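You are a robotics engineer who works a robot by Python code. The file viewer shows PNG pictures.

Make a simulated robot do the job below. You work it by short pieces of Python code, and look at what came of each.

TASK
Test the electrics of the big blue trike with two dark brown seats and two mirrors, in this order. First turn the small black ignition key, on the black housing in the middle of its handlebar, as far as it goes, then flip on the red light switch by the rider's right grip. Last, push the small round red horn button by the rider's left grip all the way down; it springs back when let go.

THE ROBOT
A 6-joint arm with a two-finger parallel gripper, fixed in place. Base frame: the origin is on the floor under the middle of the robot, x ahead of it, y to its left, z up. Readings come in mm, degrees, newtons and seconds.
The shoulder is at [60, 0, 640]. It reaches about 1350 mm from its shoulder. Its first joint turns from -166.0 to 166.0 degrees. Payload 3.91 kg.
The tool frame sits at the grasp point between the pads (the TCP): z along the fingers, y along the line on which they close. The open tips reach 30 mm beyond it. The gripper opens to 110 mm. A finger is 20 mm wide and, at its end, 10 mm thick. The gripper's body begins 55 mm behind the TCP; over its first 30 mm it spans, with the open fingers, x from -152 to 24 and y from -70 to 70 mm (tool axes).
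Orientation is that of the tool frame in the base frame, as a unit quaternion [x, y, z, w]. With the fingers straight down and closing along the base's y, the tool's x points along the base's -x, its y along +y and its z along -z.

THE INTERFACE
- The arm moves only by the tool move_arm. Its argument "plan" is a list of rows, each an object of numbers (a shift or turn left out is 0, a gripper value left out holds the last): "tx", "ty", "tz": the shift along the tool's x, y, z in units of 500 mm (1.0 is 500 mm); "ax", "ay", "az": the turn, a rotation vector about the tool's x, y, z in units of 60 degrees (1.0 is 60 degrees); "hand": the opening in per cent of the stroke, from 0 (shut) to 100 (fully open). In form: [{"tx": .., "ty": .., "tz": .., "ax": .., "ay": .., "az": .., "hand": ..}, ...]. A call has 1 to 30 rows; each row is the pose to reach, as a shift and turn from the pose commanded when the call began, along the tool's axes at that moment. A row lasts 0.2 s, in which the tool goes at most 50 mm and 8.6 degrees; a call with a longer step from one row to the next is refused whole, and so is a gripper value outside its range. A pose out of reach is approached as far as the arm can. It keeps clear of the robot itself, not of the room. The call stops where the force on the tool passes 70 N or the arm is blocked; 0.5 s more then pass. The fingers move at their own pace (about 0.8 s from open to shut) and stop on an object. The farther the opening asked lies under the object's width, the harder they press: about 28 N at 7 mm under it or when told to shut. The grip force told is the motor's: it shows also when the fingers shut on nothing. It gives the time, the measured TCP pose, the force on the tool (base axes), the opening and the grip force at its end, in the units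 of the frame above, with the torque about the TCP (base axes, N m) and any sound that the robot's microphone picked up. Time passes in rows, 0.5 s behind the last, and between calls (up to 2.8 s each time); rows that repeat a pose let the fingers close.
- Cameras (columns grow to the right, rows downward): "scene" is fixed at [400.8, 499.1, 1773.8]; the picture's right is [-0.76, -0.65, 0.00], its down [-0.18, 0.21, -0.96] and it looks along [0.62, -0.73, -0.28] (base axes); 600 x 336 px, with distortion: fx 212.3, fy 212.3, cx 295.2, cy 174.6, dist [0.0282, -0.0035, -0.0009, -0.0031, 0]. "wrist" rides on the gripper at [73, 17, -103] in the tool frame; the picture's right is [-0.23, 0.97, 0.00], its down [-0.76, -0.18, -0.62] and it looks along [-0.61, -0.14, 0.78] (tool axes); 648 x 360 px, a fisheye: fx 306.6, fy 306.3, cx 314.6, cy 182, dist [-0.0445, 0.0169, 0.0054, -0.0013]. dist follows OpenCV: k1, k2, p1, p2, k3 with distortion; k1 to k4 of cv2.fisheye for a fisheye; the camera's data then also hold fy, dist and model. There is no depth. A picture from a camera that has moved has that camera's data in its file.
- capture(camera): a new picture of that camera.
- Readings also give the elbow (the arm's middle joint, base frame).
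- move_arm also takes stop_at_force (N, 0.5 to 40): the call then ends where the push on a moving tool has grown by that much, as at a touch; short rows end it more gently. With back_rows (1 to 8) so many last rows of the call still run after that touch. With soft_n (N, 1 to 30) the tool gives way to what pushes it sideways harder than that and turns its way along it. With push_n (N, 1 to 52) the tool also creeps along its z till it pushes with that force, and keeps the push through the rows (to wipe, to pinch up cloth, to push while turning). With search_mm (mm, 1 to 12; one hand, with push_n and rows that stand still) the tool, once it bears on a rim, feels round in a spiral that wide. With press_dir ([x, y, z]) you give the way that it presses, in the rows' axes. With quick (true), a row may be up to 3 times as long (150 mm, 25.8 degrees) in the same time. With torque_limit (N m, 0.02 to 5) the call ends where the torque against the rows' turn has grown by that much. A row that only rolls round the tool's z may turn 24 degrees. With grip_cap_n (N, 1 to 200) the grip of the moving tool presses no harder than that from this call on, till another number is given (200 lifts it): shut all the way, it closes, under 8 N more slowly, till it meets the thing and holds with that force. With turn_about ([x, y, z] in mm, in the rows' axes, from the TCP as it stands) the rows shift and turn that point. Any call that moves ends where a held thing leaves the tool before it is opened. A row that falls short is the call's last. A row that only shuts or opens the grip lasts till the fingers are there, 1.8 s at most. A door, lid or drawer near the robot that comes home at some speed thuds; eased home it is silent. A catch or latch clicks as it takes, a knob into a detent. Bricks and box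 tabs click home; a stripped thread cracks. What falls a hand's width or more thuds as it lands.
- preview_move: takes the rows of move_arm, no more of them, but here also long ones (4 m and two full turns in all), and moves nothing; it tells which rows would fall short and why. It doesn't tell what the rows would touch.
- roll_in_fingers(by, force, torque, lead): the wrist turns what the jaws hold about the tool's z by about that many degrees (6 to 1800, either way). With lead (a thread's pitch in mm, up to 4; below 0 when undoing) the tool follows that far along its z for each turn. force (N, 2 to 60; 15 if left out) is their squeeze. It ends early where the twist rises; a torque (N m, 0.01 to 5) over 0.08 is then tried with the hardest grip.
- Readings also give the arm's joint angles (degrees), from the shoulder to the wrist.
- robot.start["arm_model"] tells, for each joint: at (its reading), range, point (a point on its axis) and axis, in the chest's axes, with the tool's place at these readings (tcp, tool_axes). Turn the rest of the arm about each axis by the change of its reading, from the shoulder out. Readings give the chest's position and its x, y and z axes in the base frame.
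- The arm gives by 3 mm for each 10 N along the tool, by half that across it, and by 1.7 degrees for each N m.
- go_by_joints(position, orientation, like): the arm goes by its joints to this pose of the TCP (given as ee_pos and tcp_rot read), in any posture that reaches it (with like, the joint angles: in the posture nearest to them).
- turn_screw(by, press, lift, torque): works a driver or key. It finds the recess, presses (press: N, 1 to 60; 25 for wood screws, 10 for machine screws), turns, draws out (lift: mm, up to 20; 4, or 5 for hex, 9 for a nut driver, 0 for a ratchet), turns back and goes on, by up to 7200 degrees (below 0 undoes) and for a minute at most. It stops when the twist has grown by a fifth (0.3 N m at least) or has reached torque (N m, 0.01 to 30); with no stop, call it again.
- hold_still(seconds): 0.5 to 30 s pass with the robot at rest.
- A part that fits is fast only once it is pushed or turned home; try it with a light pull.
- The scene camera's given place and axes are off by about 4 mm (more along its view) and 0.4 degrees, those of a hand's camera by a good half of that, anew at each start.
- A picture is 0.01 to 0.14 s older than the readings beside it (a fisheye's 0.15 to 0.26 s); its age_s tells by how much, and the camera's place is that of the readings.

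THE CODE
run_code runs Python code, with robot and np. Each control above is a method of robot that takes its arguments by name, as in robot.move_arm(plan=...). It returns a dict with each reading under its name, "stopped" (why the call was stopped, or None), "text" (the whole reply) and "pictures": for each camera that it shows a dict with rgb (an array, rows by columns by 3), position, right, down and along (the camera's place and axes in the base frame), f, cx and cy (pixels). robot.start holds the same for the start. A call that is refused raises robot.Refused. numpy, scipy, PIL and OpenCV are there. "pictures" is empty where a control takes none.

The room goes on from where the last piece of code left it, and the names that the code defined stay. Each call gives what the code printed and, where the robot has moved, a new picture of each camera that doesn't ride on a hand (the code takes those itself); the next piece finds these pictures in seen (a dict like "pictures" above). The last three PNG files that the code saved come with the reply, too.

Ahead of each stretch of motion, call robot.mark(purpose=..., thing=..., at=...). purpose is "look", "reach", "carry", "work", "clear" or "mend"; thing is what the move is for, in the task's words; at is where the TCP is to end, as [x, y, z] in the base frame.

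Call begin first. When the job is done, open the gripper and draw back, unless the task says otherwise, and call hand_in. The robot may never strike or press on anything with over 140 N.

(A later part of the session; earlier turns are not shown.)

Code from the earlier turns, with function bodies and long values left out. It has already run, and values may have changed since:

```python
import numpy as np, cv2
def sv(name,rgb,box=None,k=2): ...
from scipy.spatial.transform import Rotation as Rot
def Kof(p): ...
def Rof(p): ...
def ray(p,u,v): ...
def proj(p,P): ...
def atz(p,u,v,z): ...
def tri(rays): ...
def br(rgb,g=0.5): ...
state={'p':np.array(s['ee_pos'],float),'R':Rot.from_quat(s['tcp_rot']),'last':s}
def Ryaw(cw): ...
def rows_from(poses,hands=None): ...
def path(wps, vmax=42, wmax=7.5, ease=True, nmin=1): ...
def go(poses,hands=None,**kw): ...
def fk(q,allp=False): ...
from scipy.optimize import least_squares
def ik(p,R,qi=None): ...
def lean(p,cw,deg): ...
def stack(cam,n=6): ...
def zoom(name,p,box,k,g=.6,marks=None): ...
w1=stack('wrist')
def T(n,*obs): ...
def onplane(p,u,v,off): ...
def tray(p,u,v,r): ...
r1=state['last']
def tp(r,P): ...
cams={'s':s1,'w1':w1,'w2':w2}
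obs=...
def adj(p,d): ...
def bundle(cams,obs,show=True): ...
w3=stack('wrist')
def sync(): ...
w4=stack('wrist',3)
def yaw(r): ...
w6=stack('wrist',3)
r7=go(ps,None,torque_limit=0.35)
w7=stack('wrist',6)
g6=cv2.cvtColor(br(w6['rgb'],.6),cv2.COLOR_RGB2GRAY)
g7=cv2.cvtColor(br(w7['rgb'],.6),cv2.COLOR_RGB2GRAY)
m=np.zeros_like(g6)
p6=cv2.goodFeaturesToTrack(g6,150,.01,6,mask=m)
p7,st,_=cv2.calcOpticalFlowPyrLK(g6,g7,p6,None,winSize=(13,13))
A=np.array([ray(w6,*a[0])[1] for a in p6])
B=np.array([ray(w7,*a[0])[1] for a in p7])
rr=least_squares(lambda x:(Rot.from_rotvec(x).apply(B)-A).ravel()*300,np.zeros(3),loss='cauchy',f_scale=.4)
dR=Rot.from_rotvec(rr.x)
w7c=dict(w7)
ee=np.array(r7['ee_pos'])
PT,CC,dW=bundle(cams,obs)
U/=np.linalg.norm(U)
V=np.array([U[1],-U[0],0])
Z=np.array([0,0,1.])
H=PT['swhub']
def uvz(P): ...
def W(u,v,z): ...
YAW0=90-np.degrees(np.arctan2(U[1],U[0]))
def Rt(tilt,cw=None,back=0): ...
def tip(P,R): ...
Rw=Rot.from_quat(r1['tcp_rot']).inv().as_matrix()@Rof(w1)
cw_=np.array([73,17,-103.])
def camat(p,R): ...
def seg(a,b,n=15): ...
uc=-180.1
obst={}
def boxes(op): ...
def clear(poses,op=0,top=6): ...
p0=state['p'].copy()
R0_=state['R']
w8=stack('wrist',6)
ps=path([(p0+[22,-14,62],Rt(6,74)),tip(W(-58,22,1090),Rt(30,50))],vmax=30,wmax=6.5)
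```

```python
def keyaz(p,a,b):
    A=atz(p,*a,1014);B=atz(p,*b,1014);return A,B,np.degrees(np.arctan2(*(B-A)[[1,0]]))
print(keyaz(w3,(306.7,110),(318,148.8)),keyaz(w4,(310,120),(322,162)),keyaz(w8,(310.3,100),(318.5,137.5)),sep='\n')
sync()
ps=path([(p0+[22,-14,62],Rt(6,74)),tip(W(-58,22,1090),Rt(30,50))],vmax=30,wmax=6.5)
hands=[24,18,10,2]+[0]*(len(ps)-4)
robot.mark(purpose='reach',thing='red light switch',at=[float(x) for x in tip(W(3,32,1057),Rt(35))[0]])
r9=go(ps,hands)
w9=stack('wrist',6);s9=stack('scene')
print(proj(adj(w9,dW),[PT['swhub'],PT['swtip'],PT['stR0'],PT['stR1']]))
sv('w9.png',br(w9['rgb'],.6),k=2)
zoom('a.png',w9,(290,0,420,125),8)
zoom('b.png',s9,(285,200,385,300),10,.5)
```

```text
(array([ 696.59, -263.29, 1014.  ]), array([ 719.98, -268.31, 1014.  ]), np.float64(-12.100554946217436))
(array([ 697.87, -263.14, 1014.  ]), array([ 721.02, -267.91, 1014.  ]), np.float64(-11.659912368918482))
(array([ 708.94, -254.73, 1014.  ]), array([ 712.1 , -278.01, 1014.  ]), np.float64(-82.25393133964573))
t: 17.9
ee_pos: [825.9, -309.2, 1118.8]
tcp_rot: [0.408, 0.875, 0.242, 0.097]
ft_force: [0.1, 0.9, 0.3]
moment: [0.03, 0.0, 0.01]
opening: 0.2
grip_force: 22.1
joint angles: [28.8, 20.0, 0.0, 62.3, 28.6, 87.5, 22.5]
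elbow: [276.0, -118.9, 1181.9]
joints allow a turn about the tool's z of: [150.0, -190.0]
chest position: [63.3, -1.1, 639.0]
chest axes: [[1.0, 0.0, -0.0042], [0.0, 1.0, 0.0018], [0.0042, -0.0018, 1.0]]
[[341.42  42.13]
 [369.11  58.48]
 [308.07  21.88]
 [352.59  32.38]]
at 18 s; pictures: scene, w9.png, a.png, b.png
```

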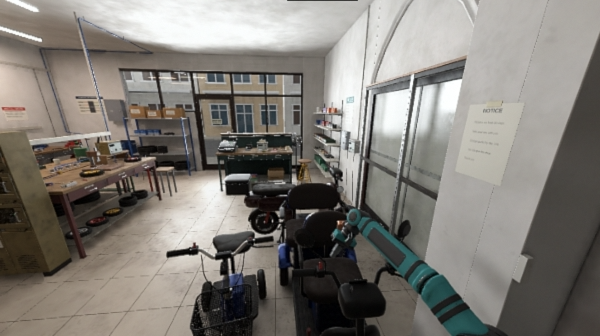

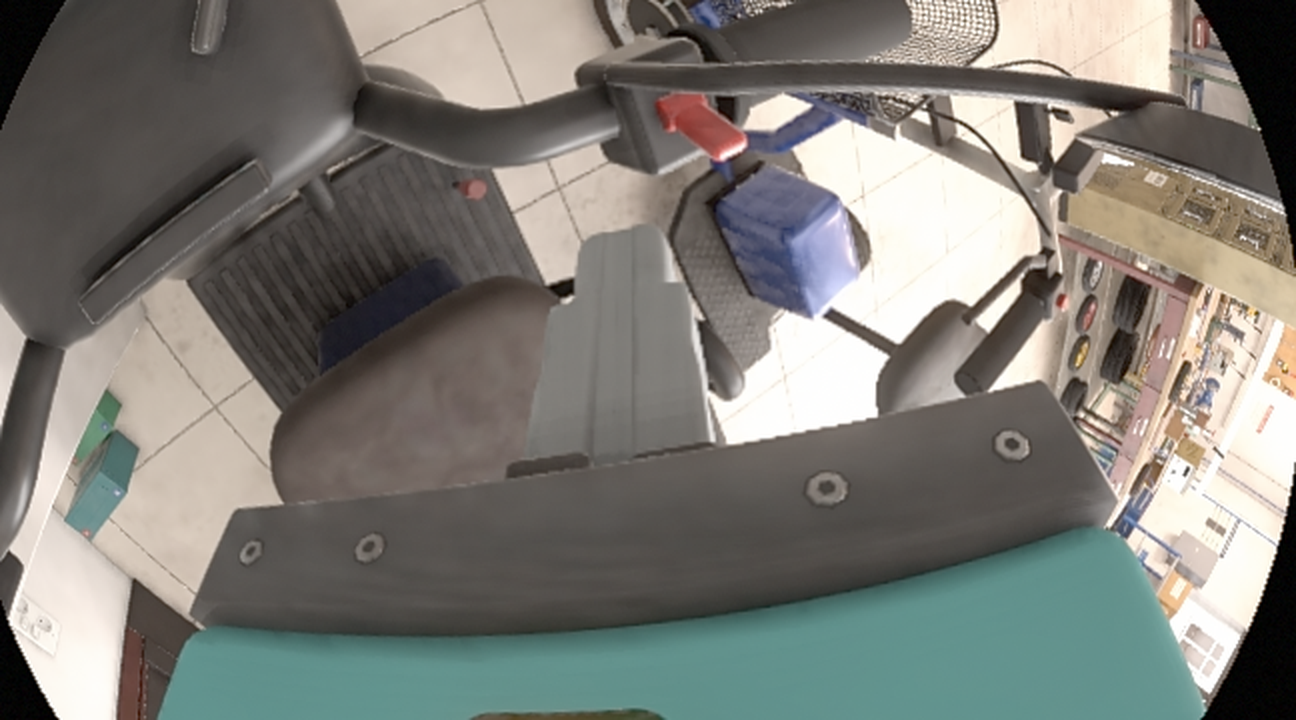

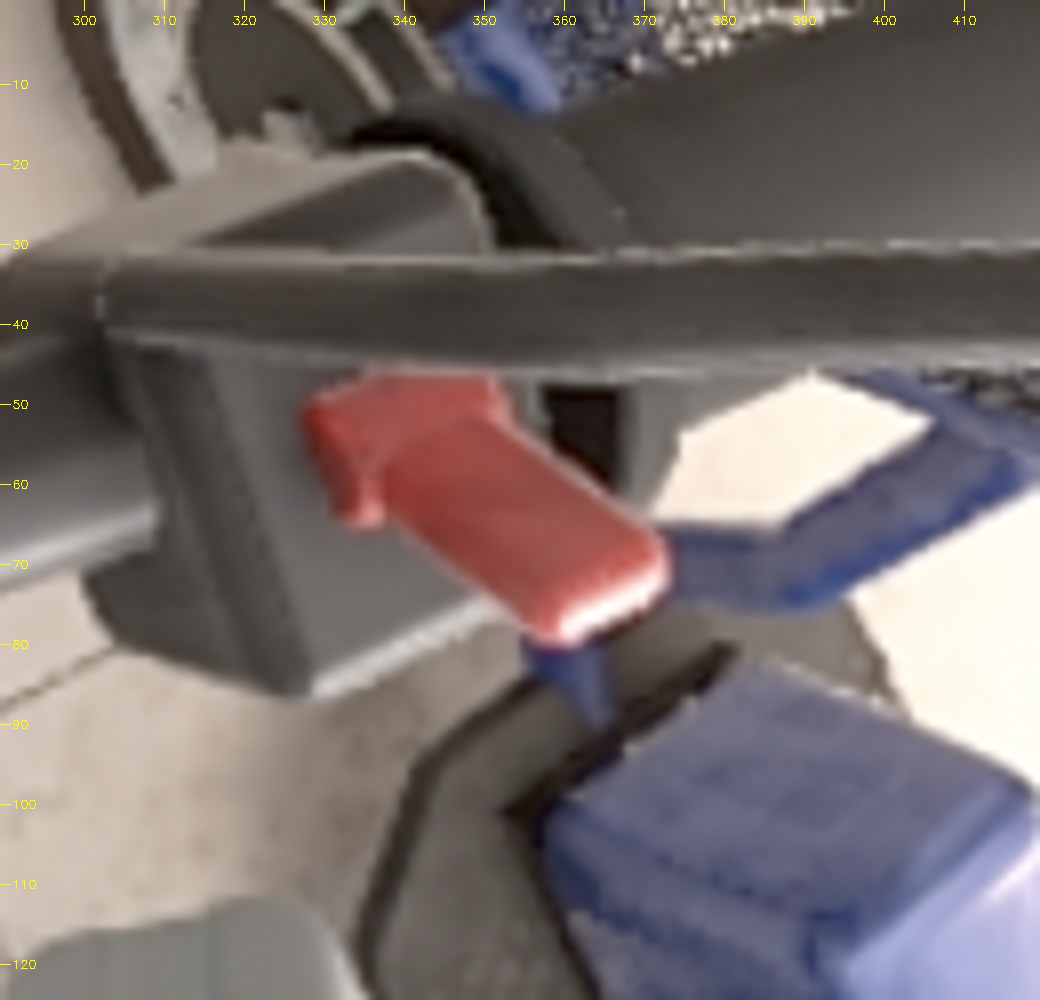

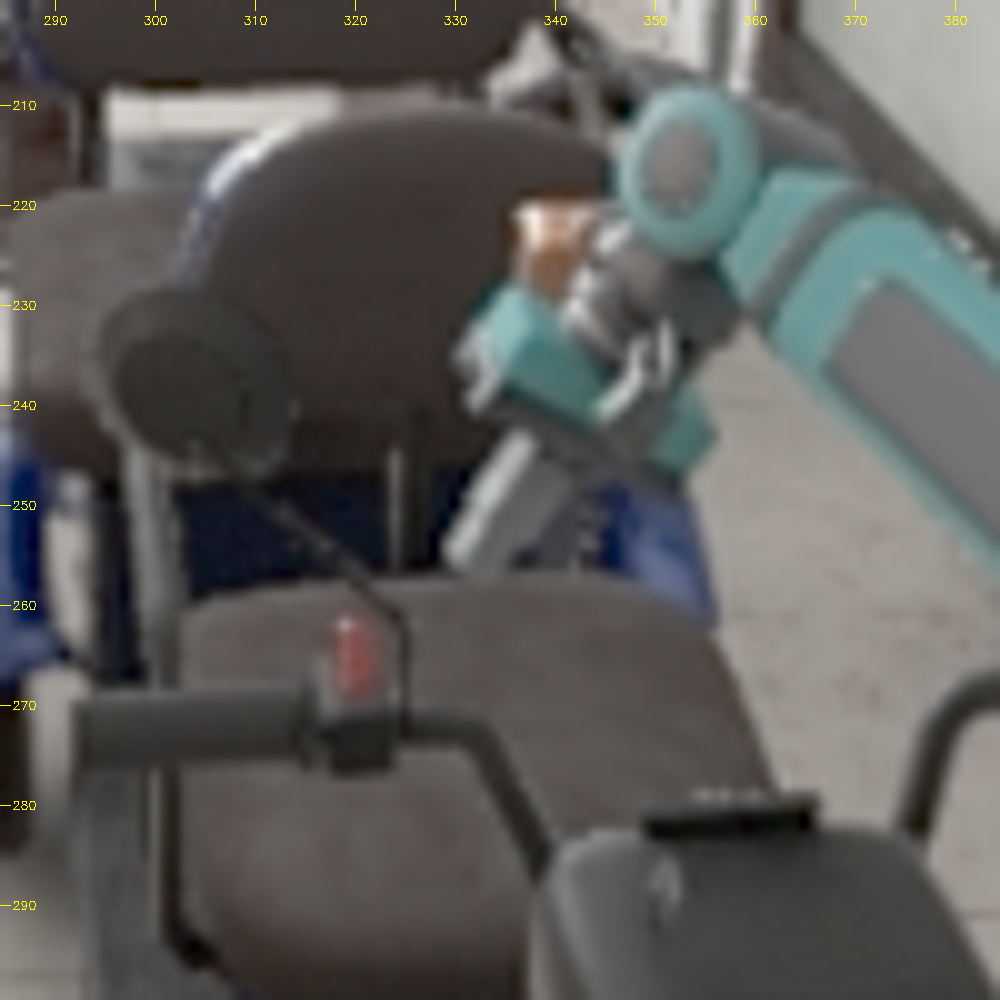

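```python
zoom('a.png',w8,(515,50,648,185),8)
zoom('b.png',w9,(30,70,145,170),8,.5)
zoom('c.png',w9,(520,25,648,110),8,.6)
```

```text
at 18 s; pictures: a.png, b.png, c.png
```

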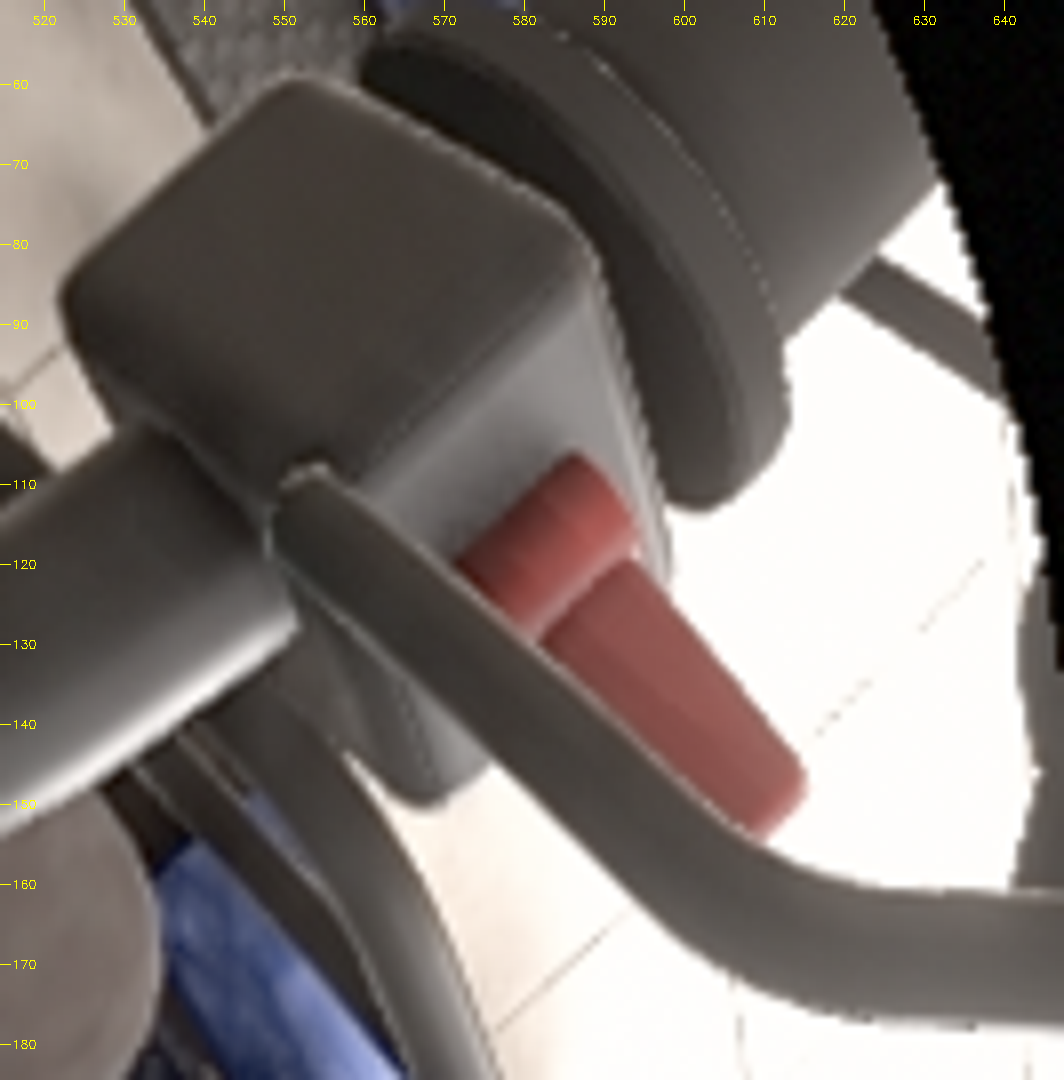

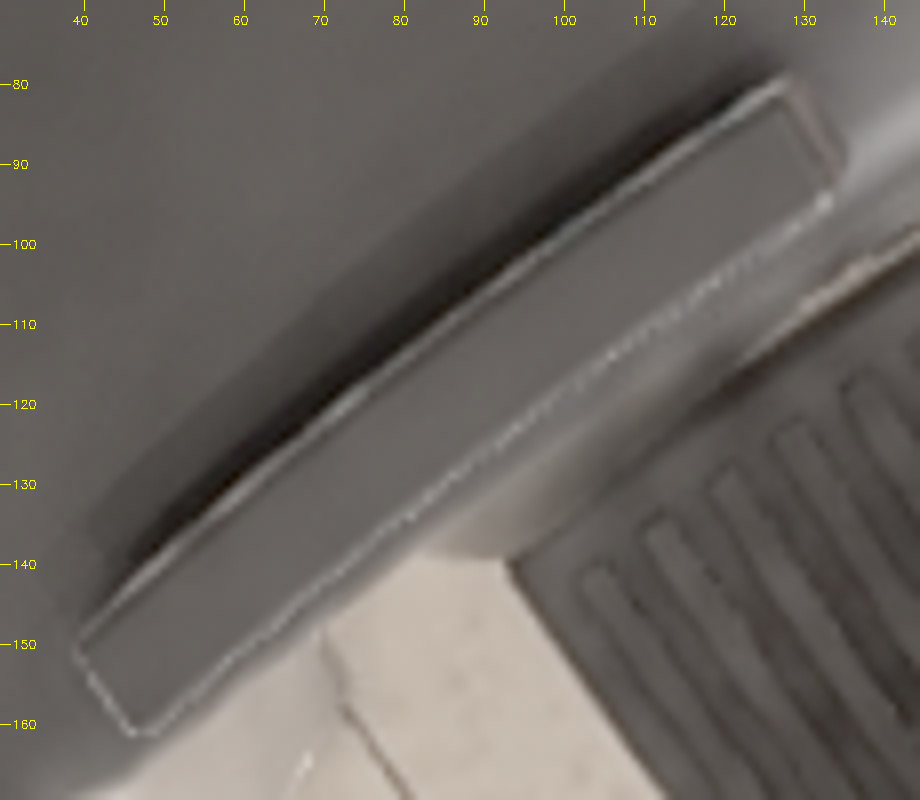

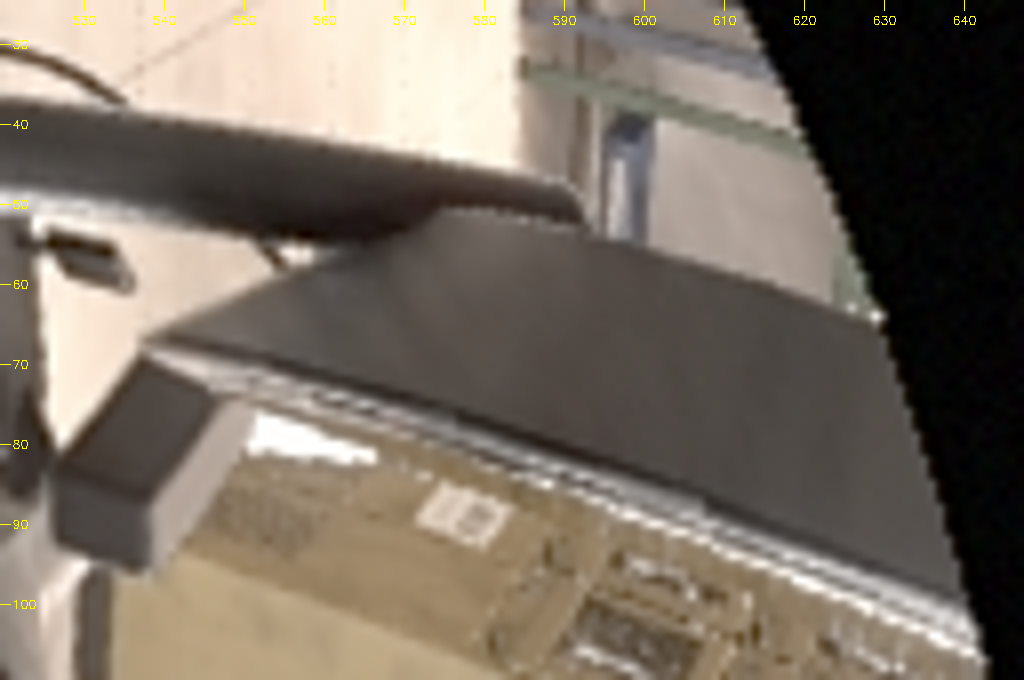

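```python
cams['w7']=w7;cams['w8']=w8;cams['w9']=w9
obs['dFL'].append(('w9',39,151));obs['dRL'].append(('w9',47,162));obs['dFR'].append(('w9',127.5,80));obs['dRR'].append(('w9',133,95))
obs['tipO']=[('w7',645.5,175),('w8',615,147),('w9',372,68.5)]
obs['tipI']=[('w7',638,184),('w9',358.5,78)]
obs['neckO']=[('w7',624.5,143),('w8',594,119),('w9',351,52)]
obs['neckI']=[('w7',611,155),('w8',581,130),('w9',337,60)]
obs['podR_ri']=[('w7',593,175.5),('w8',568,150.5),('w9',328,86.5)]
obs['podR_to']=[('w7',620.5,100),('w8',588,80.5),('w9',346,20),('s',317,271.7)]
obs['podR_bo'].append(('w8',551.5,59));obs['podR_bi'].append(('w8',522,87))
obs['stR0']=[('w7',583,137),('w8',552,113),('w9',303,36.5),('s',325,271)]
obs['stR2'].append(('w9',590,51))
obs['swtip']=[('w7',641.5,179.5),('w9',365.5,73.5),('s',319.8,262)]
obs['stR1']=[('w7',641,200),('w8',606,163),('s',325,261.5)]
PT,CC,dW=bundle(cams,obs,show=False)
for n in PT: print(n,PT[n],uvz(PT[n]),np.round([np.linalg.norm(proj(CC[c],PT[n])[0]-[u,v]) for c,u,v in obs[n]],1))
print(dW)
```

```text
kA [ 699.09 -262.92 1013.05] [-133.5   -98.82 1013.05] [0.8 0.1 0.6 0.4]
kB [ 722.13 -267.85 1012.67] [-120.23  -79.36 1012.67] [0.3 0.1 0.3 0. ]
kC [ 698.63 -262.1   993.63] [-133.27  -99.74  993.63] [0.1 0.2 0.2 0.1]
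dFL [ 680.   -374.66  992.97] [-224.42  -31.11  992.97] [0.7 0.4 0.7 0.5 0.3]
dFR [ 741.96 -310.62  995.55] [-135.39  -34.72  995.55] [0.6 0.6 0.8 0.7 1.1]
dRL [ 687.37 -383.04  991.93] [-224.87  -19.96  991.93] [0.8 0.3 0.3 0.6]
dRR [ 749.86 -319.85  993.59] [-136.04  -22.58  993.59] [0.9 0.3 0.5 0.6]
dBL [ 679.62 -372.21  979.54] [-223.    -33.15  979.54] [0.3 0.3 0.1]
dBR [ 742.92 -313.52  975.25] [-136.69  -31.95  975.25] [0.4 0.8 0.7]
podL [ 641.81 -504.23 1037.3 ] [-341.47   36.33 1037.3 ] [0.2 0.  0.1]
horn [ 617.82 -510.06 1044.08] [-362.85   24.   1044.08] [1.3 0.5 0.6]
lever [ 468.18 -541.01 1018.41] [-492.53  -56.85 1018.41] [0. 0.]
gripR [ 958.24 -143.4  1031.55] [ 136.54   -6.53 1031.55] [0.2 0.5]
swhub [ 868.73 -248.89 1040.27] [  -1.04    8.08 1040.27] [0.  0.1]
swtip [ 878.22 -256.24 1063.87] [   0.76   19.93 1063.87] [0.9 0.8 0.1]
podR_bo [ 866.12 -225.01 1002.41] [  13.55  -11.01 1002.41] [0.2 0.7 0.3]
podR_bi [ 845.91 -247.38 1000.86] [ -16.51   -8.77 1000.86] [0.9 0.3 0.9]
podR_to [ 864.07 -224.79 1039.67] [  12.22  -12.59 1039.67] [0.6 0.8 0.4 1.5]
stR0 [ 841.38 -247.57 1039.25] [ -19.92  -11.76 1039.25] [0.8 0.2 3.2 0.4]
stR1 [ 847.07 -250.51 1082.7 ] [ -17.84   -5.7  1082.7 ] [0.5 0.6 0.8]
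stR2 [ 922.66 -190.47 1181.17] [  78.31    2.99 1181.17] [0.6 4.5 0.3]
mirRc [ 937.37 -190.23 1200.82] [  89.12   12.96 1200.82] [0.2 0.5]
tipO [ 879.44 -252.35 1065.02] [   4.32   17.96 1065.02] [0.7 0.1 1.1]
tipI [ 876.93 -260.18 1062.5 ] [  -2.9   21.9 1062.5] [3.3 2.8]
neckO [ 872.89 -245.21 1046.72] [   4.51    8.28 1046.72] [0.2 0.  0.2]
neckI [ 866.43 -254.07 1044.86] [  -6.28   10.23 1044.86] [0.5 0.2 0.3]
podR_ri [ 871.46 -273.68 1036.75] [ -16.16   27.9  1036.75] [0.6 0.4 1.9]
[ 1.35  0.14  4.03  0.06 -0.09  0.03]
at 18 s; pictures: none, as the robot has not moved
```

```python
for k in obst:
    if k.endswith('R'): obst[k]=(obst[k][0]+8*V-4*Z,obst[k][1])
sync()
ps=path([tip(W(-32,44,1079),Rt(34,48)),tip(W(1,48,1057),Rt(37))],vmax=20,wmax=5)
clear(ps,0)
for p,R in ps: print(uvz(p+R.apply([0,0,30])))
robot.mark(purpose='reach',thing='red light switch',at=[float(x) for x in ps[-1][0]])
r10=go(ps)
w10=stack('wrist',6);s10=stack('scene')
print(proj(adj(w10,dW),[PT[k] for k in ('swhub','swtip','tipO','neckO','neckI','podR_ri','stR0','stR1')]))
sv('w10.png',br(w10['rgb'],.6),k=2)
zoom('a.png',w10,(220,15,360,140),8)
zoom('b.png',s10,(285,200,385,300),10,.5)
```

```text
[(('podR', 'tip'), (15.2, 5)), (('podR', 'fing'), (28.1, 5)), (('mirrorR', 'body'), (31.1, 5)), (('barR', 'tip'), (33.1, 5)), (('stalkR', 'tip'), (33.9, 1)), (('gripR', 'tip'), (34.9, 5))]
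[ -53.29   26.88 1090.79]
[ -42.83   35.58 1085.75]
[ -30.     45.33 1077.6 ]
[ -15.33   49.22 1068.04]
[  -4.09   48.76 1060.6 ]
[   1.   48. 1057.]
t: 19.4
ee_pos: [885.1, -286.6, 1080.8]
tcp_rot: [0.374, 0.872, 0.29, 0.125]
ft_force: [0.1, 0.5, 0.0]
moment: [-0.01, -0.03, 0.0]
opening: 0.2
grip_force: 21.5
joint angles: [26.9, 23.1, 0.0, 63.0, 34.9, 81.3, 18.1]
elbow: [304.6, -124.3, 1167.6]
joints allow a turn about the tool's z of: [150.0, -190.0]
chest position: [63.5, -1.1, 639.0]
chest axes: [[1.0, -0.0001, -0.0045], [0.0001, 1.0, 0.0017], [0.0045, -0.0017, 1.0]]
[[266.11  55.56]
 [302.51  82.05]
 [309.5   75.24]
 [282.53  52.45]
 [262.32  64.29]
 [248.77 103.35]
 [216.78  32.11]
 [269.39  41.95]]
at 19 s; pictures: scene, w10.png, a.png, b.png
```

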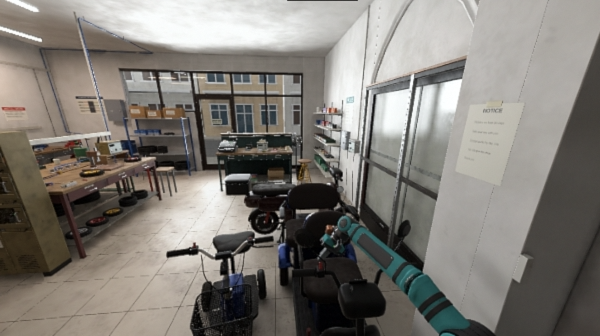

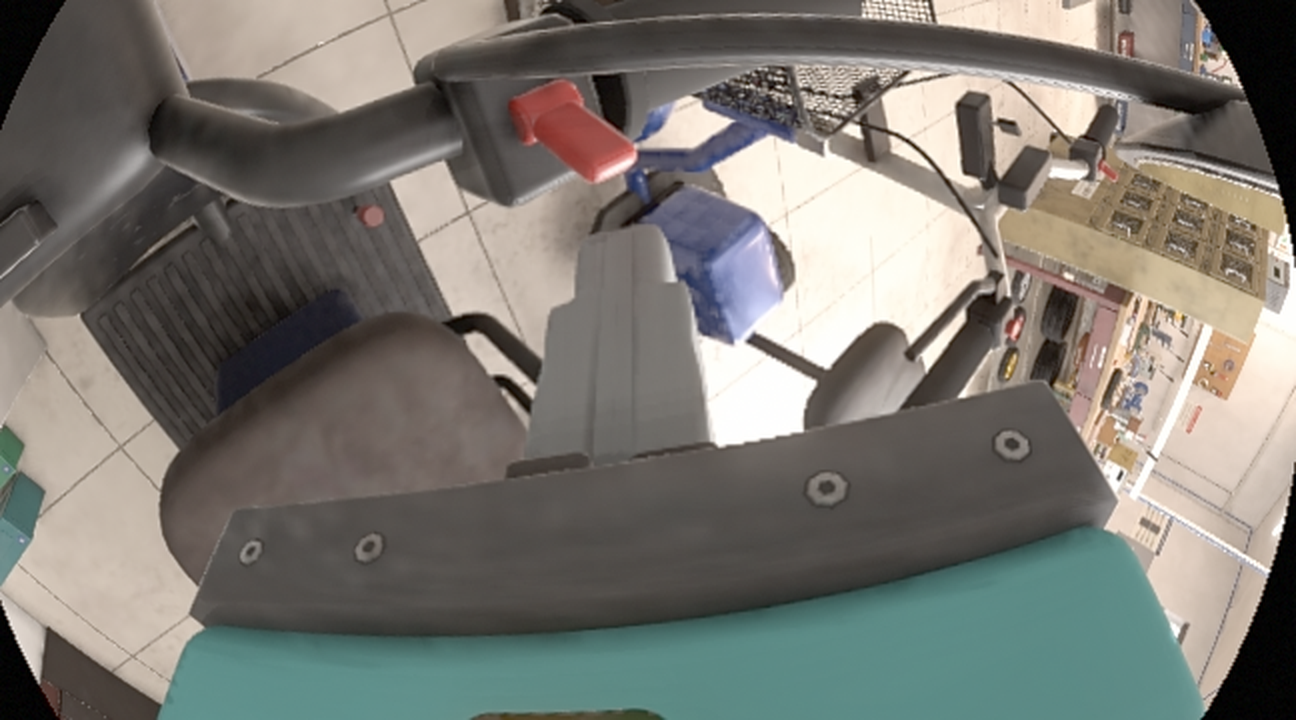

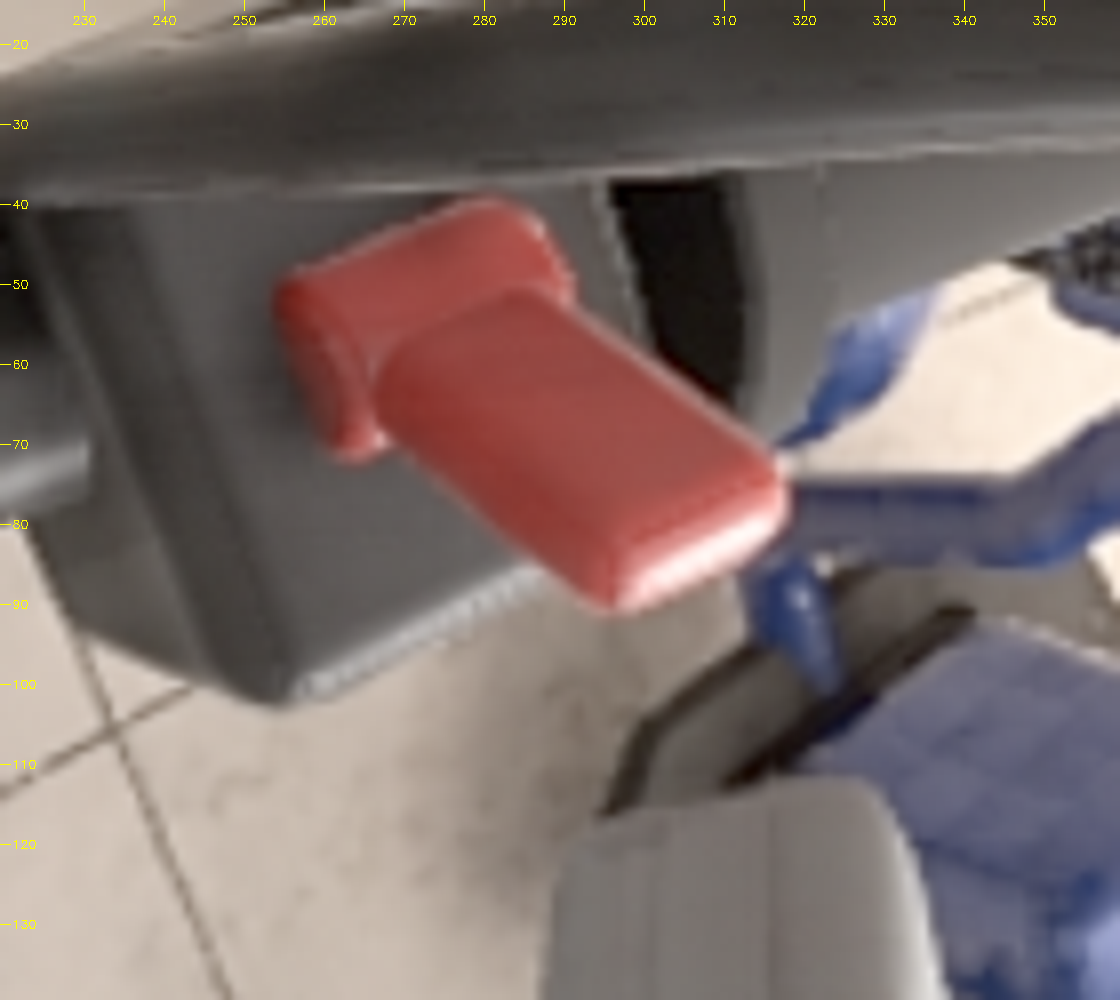

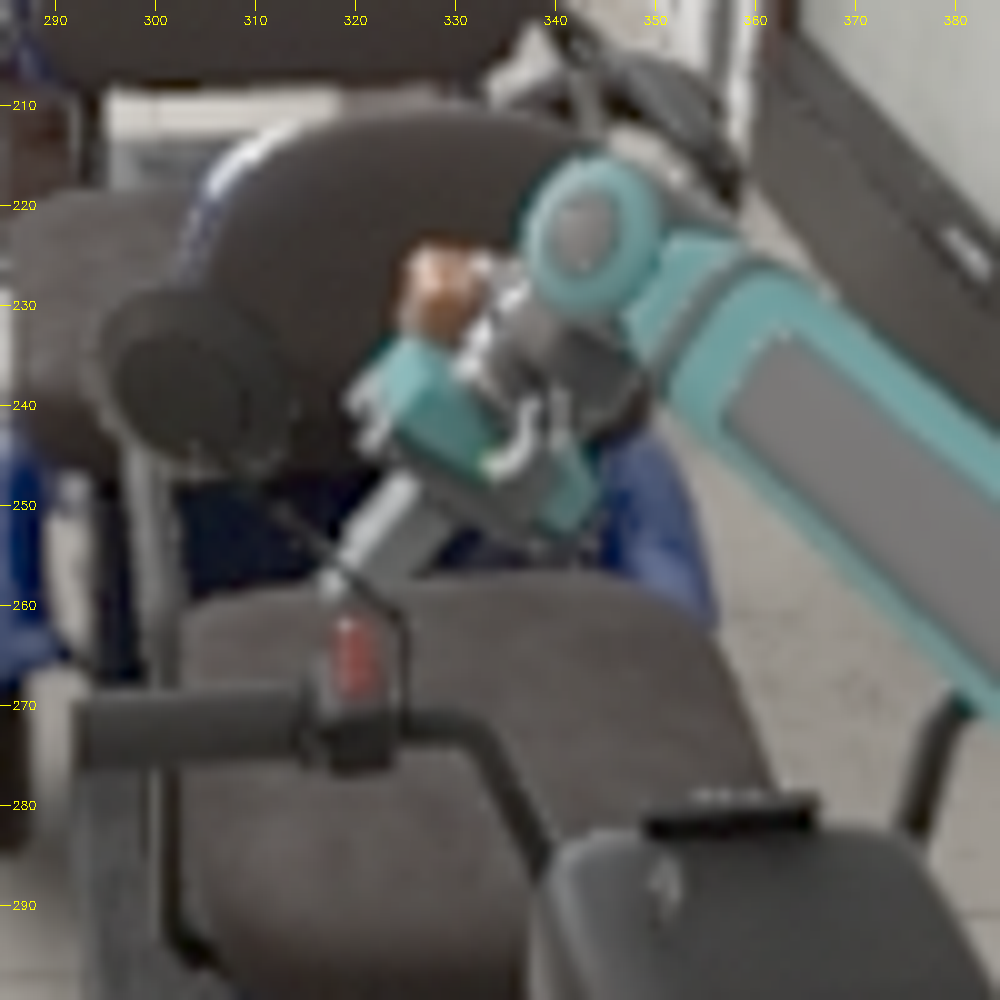

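```python
cams['w10']=w10
obs['swtip'].append(('w10',307.5,83));obs['tipO'].append(('w10',317,76.5));obs['neckO'].append(('w10',288,52.5));obs['neckI'].append(('w10',267,63));obs['podR_ri'].append(('w10',254,103))
obs['tipI']=[('w9',358.5,78),('w10',297,88.5)]
obs['stR0']=[('w7',583,137),('w8',552,113),('w9',303,36.5),('w10',218,34)]
PT,CC,dW=bundle(cams,obs,show=False)
for n in list(PT)[13:]: print(n,PT[n],uvz(PT[n]),np.round([np.linalg.norm(proj(CC[c],PT[n])[0]-[u,v]) for c,u,v in obs[n]],1))
print(dW)
print('tip now',uvz(tp(r10,[0,0,30])))
Rn=Rot.from_quat(r10['tcp_rot'])
for n in ('swtip','tipO','tipI','neckO','neckI','stR1','stR0'): print(n,Rn.inv().apply(PT[n]-np.array(r10['ee_pos'])))
```

```text
swhub [ 867.77 -248.32 1042.8 ] [  -1.34    6.99 1042.8 ] [0.  0.1]
swtip [ 878.51 -256.46 1065.35] [   0.81   20.3  1065.35] [1.7 0.8 0.2 0.2]
podR_bo [ 865.47 -224.67 1004.8 ] [  13.31  -11.71 1004.8 ] [0.3 0.6 0.3]
podR_bi [ 845.24 -246.98 1003.33] [ -16.72   -9.52 1003.33] [0.9 0.3 1. ]
podR_to [ 864.21 -224.65 1041.31] [  12.42  -12.6  1041.31] [0.4 0.8 0.3 1.4]
stR0 [ 840.79 -248.3  1039.83] [ -20.85  -11.64 1039.83] [3.6 2.4 1.3 1.4]
stR1 [ 846.6  -250.12 1084.87] [ -17.91   -6.31 1084.87] [0.4 0.5 0.8]
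stR2 [ 922.62 -190.37 1183.24] [  78.35    2.89 1183.24] [0.6 4.7 0.3]
mirRc [ 936.61 -190.1  1203.05] [  88.66   12.35 1203.05] [0.2 0.4]
tipO [ 880.54 -252.42 1066.57] [   5.08   18.78 1066.57] [0.8 0.5 0.8 0.9]
tipI [ 879.65 -260.19 1057.89] [  -0.93   23.78 1057.89] [0.6 0.4]
neckO [ 873.2  -245.12 1048.43] [   4.8     8.42 1048.43] [0.1 0.1 0.2 0.3]
neckI [ 865.96 -253.73 1047.06] [  -6.38    9.67 1047.06] [0.6 0.2 1.  0.3]
podR_ri [ 871.74 -273.57 1038.62] [ -15.88   28.01 1038.62] [0.7 0.6 1.3 0.3]
[ 0.75  0.79  2.32 -0.02 -0.03  0.06]
tip now [   2.77   46.71 1056.78]
swtip [26.4   3.55 21.93]
tipO [27.93  7.7  23.5 ]
tipI [22.93 -2.31 26.86]
neckO [38.3  -3.4  37.84]
neckI [ 37.04 -13.17  32.24]
stR1 [52.96  0.26 -4.97]
stR0 [ 58.34 -29.1   29.32]
at 19 s; pictures: none, as the robot has not moved
```

```python
sync();p0=state['p'].copy();R0_=state['R']
ds=[4,9,14,18,22,26,29,32]
ps=[(p0-V*d+Z*min(1,d/9)*1.0,R0_) for d in ds]
clear(ps,0)
robot.mark(purpose='work',thing='red light switch',at=[float(x) for x in ps[-1][0]])
r11=go(ps,None,stop_at_force=10)
print(uvz(tp(r11,[0,0,30])))
w11=stack('wrist',6);s11=stack('scene')
sv('w11.png',br(w11['rgb'],.6),k=2)
zoom('a.png',w11,(225,55,365,180),8)
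zoom('b.png',s11,(285,200,385,300),10,.5)
```

```text
[(('stalkR', 'fing'), (5.5, 7)), (('stalkR', 'tip'), (9.5, 7)), (('podR', 'tip'), (15.4, 0)), (('barR', 'tip'), (22.6, 7)), (('gripR', 'tip'), (25.0, 7)), (('stalkR', 'body'), (27.7, 5))]
t: 21.5
ee_pos: [863.3, -265.9, 1081.2]
tcp_rot: [0.376, 0.871, 0.29, 0.125]
ft_force: [-0.3, -0.6, -0.6]
moment: [0.01, -0.03, -0.02]
opening: 0.2
grip_force: 22.1
joint angles: [26.2, 19.8, 0.0, 68.0, 34.9, 79.6, 17.7]
elbow: [273.3, -106.1, 1183.6]
joints allow a turn about the tool's z of: [150.0, -190.0]
chest position: [63.3, -1.0, 639.0]
chest axes: [[1.0, 0.0, -0.0043], [0.0, 1.0, 0.0016], [0.0043, -0.0016, 1.0]]
heard: click
[   1.28   16.73 1057.19]
at 22 s; pictures: scene, w11.png, a.png, b.png
```

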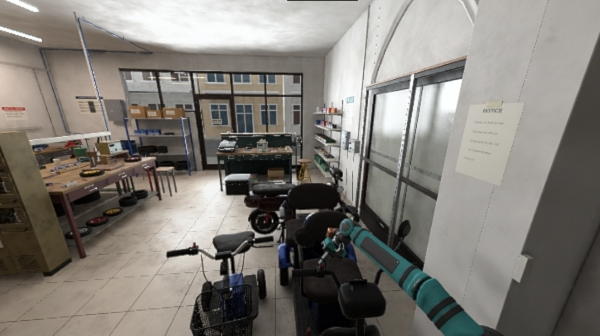

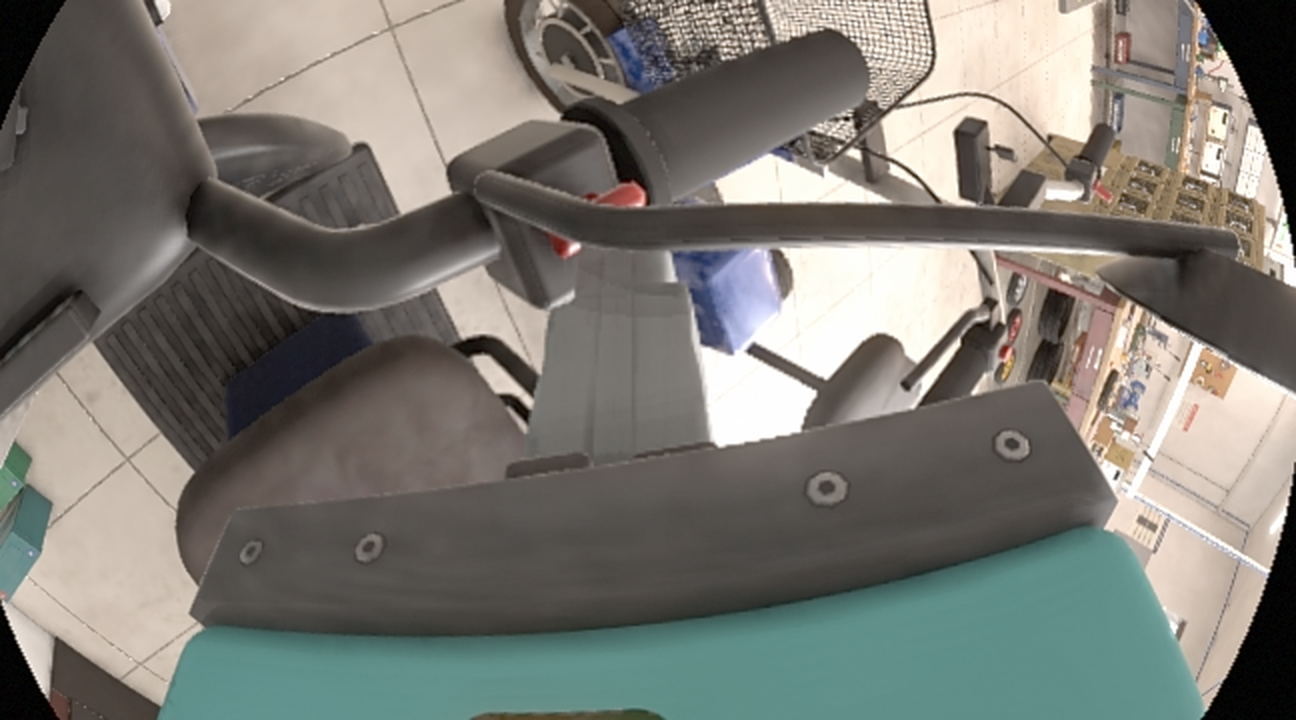

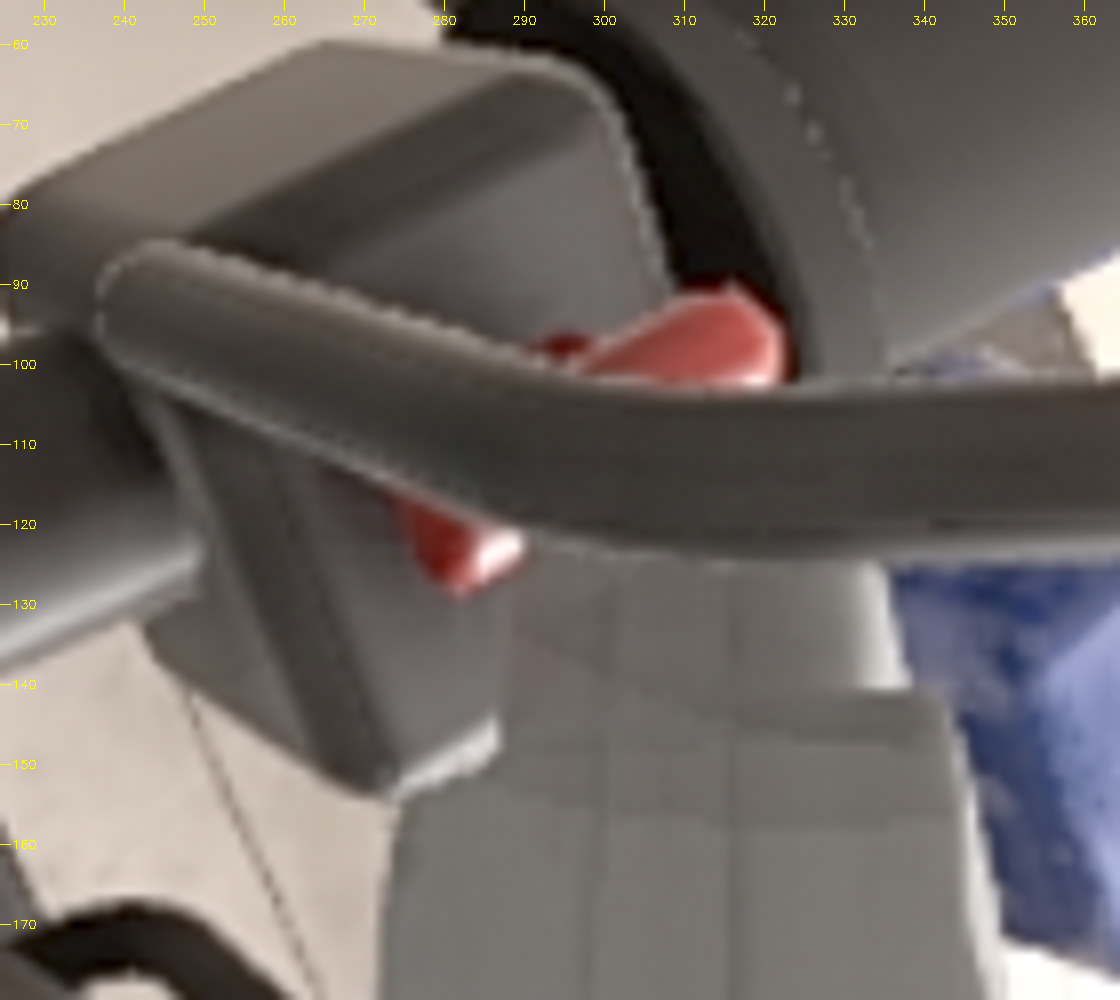

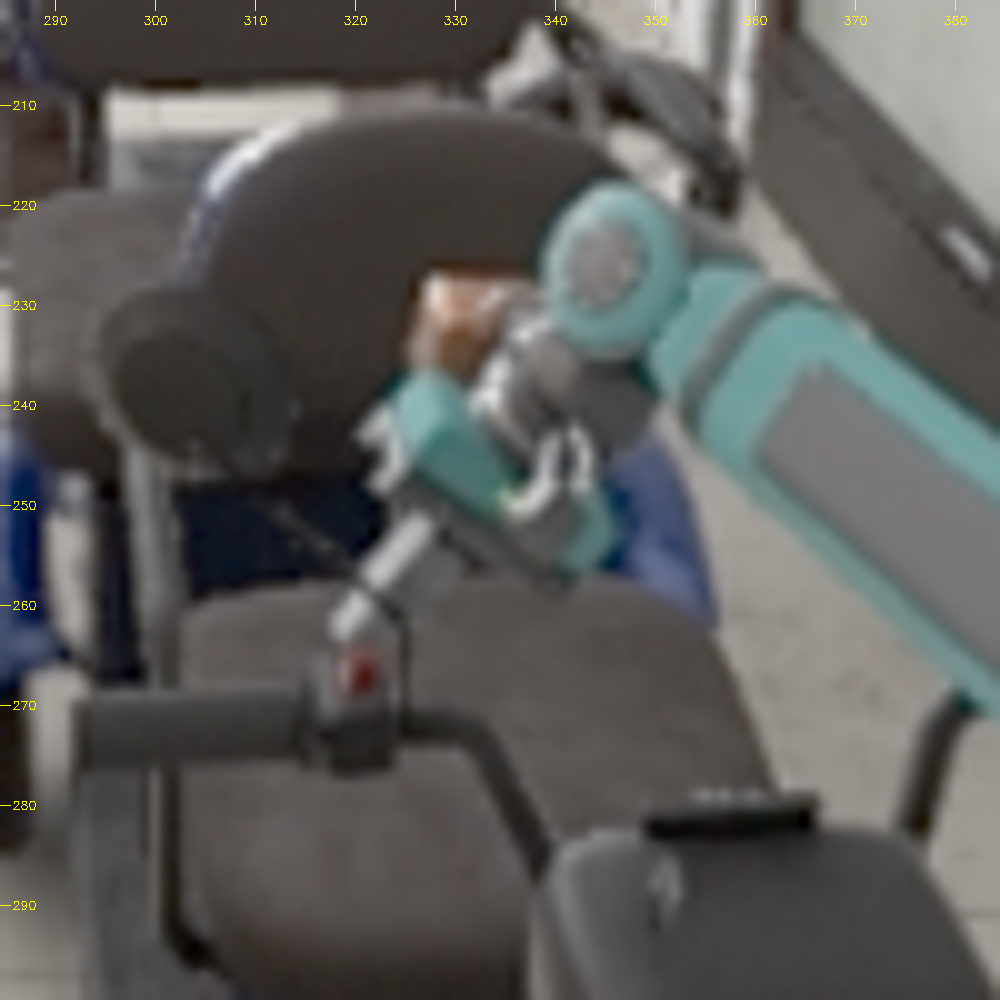

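```python
def at_u(p,u_,v_,uu):
    o,d=ray(p,u_,v_);t=((W(uu,0,0)-o)@U)/(d@U);return uvz(o+t*d)
print('outer tip corner before',uvz(PT['tipO']),'now',at_u(adj(w11,dW),319,96,5))
print('horn',PT['horn'],uvz(PT['horn']),'podL',uvz(PT['podL']))
for k in obst:
    if k.endswith('L'): obst[k]=(obst[k][0]+8*V-3*Z,obst[k][1])
obst['lever']=(seg(W(0,6,1043),W(0,-6,1064),5),6)
sync()
psH=path([tip(W(-14,32,1080),Rt(36)),tip(W(-150,40,1105),Rt(5)),tip(W(-335,30,1088),Rt(-29))],vmax=40,wmax=7.5)
clear(psH,0,8);clear(psH[2:],0,8)
for p,R in psH: print(uvz(p+R.apply([0,0,30])),ik(p,R)[0])
print(robot.preview_move(plan=rows_from(psH))['text'])
fin=tip(W(-370,24,1045),Rt(-33));clear([fin]);print(ik(*fin)[0],fk(ik(*fin)[0],True)[2])
print(proj(camat(*psH[-1]),[PT['horn'],W(-340,-11,1040),W(-342,-6,1085)]))
```

```text
outer tip corner before [   5.08   18.78 1066.57] now [   5.     -1.43 1064.88]
horn [ 617.41 -510.52 1045.52] [-363.47   24.04 1045.52] podL [-342.11   36.45 1038.73]
[(('lever', 'tip'), (14.0, 0)), (('stalkR', 'fing'), (14.4, 0)), (('stalkR', 'tip'), (16.5, 0)), (('stalkL', 'tip'), (23.4, 11)), (('lever', 'fing'), (26.2, 0)), (('podR', 'tip'), (26.9, 0)), (('stalkL', 'fing'), (28.0, 11)), (('barR', 'tip'), (32.2, 0))]
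[(('stalkL', 'tip'), (23.4, 9)), (('stalkL', 'fing'), (28.0, 9)), (('mirrorL', 'body'), (33.9, 9)), (('podL', 'tip'), (49.5, 9)), (('stalkR', 'tip'), (50.3, 0)), (('barL', 'tip'), (53.0, 9)), (('stalkL', 'body'), (55.8, 9)), (('stalkR', 'fing'), (59.5, 0))]
[  -5.41   23.53 1068.73] [26.68 21.14  0.   65.19 34.59 81.35 18.28]
[ -24.11   38.93 1085.9 ] [27.85 22.89  0.   60.24 32.7  85.37 19.17]
[ -55.64   45.1  1095.98] [28.47 24.07  0.   55.8  26.26 90.87 20.45]
[ -83.81   44.22 1100.84] [28.58 24.51  0.   53.31 19.72 95.28 20.8 ]
[-112.07   41.86 1103.71] [28.57 24.66  0.   51.83 13.13 99.03 20.36]
[-142.44   40.05 1105.  ] [ 28.67  24.64   0.    51.17   6.42 102.11  19.16]
[-176.98   39.93 1104.52] [ 29.05  24.44   0.    51.36  -0.44 104.33  17.2 ]
[-213.51   38.88 1103.02] [ 29.56  23.84   0.    52.67  -7.43 105.54  14.94]
[-251.72   36.86 1100.13] [ 30.2   22.87   0.    55.07 -14.48 105.69  12.67]
[-291.41   33.95 1095.43] [ 30.99  21.61   0.    58.44 -21.49 104.86  10.69]
[-321.25   31.32 1090.62] [ 31.69  20.57   0.    61.42 -26.55 103.71   9.57]
[-335.   30. 1088.] [ 32.04  20.08   0.    62.9  -28.83 103.06   9.18]
every row is in reach
[(('podL', 'tip'), (3.4, 0)), (('stalkL', 'body'), (8.5, 0)), (('gripL', 'tip'), (10.4, 0)), (('stalkL', 'fing'), (14.9, 0)), (('barL', 'tip'), (15.1, 0)), (('podL', 'fing'), (15.5, 0))]
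[ 33.43  17.98   0.    71.34 -32.38  97.57  10.53] [[  59.69   -0.36  489.8 ]
 [  59.73   -0.38  639.8 ]
 [ 105.51  -30.6   808.98]
 [ 249.13 -125.41 1189.4 ]
 [ 394.76 -221.61 1237.68]
 [ 705.26 -426.71 1242.12]
 [ 677.69 -452.98 1183.39]]
[[306.4   88.11]
 [331.04  30.34]
 [287.78  64.98]]
at 22 s; pictures: scene
```

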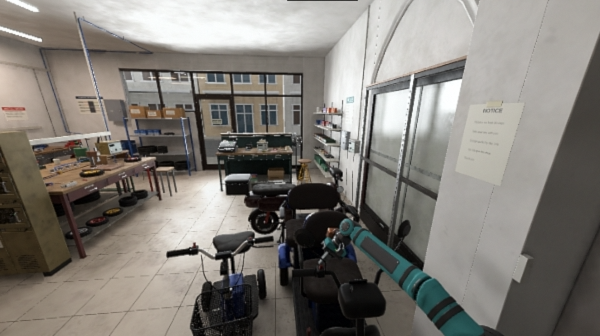

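```python
RH=Rt(-37,None,5)
clear([tip(W(-370,26,1043),RH)])
psH=path([tip(W(-14,32,1080),Rt(36)),tip(W(-150,40,1103),Rt(4,None,2)),tip(W(-342,32,1082),Rt(-34,None,5))],vmax=40,wmax=7.5)
clear(psH[2:],0,4)
pv=robot.preview_move(plan=rows_from(psH))['text'];print(pv)
if pv.startswith('every row'):
    robot.mark(purpose='reach',thing='red horn button',at=[float(x) for x in tip(W(-370,26,1055),RH)[0]])
    r12=go(psH)
    w12=stack('wrist',6);s12=stack('scene')
    c=proj(adj(w12,dW),[PT['horn'],PT['podL']]);print(c)
    sv('w12.png',br(w12['rgb'],.6),k=2)
    zoom('a.png',w12,(250,20,380,145),8)
    zoom('b.png',s12,(285,195,435,315),8,.5)
```

```text
[(('podL', 'tip'), (0.9, 0)), (('gripL', 'tip'), (10.0, 0)), (('podL', 'fing'), (10.8, 0)), (('barL', 'tip'), (14.7, 0)), (('barL', 'fing'), (18.5, 0)), (('stalkL', 'body'), (20.1, 0))]
[(('stalkL', 'tip'), (25.1, 10)), (('stalkL', 'fing'), (28.2, 10)), (('mirrorL', 'body'), (37.3, 10)), (('podL', 'tip'), (40.0, 10))]
every row is in reach
t: 24.6
ee_pos: [653.7, -491.8, 1106.4]
tcp_rot: [0.364, 0.885, -0.249, -0.151]
ft_force: [-0.5, -0.2, -0.2]
moment: [-0.01, 0.03, -0.02]
opening: 0.2
grip_force: 22.1
joint angles: [31.8, 21.6, 0.0, 62.1, -32.8, 107.1, 6.1]
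elbow: [282.6, -136.6, 1172.9]
joints allow a turn about the tool's z of: [140.0, -150.0]
chest position: [63.3, -1.3, 639.0]
chest axes: [[1.0, 0.0001, -0.0041], [-0.0001, 1.0, 0.002], [0.0041, -0.002, 1.0]]
[[315.56  86.78]
 [354.53 103.62]]
at 25 s; pictures: scene, w12.png, a.png, b.png
```

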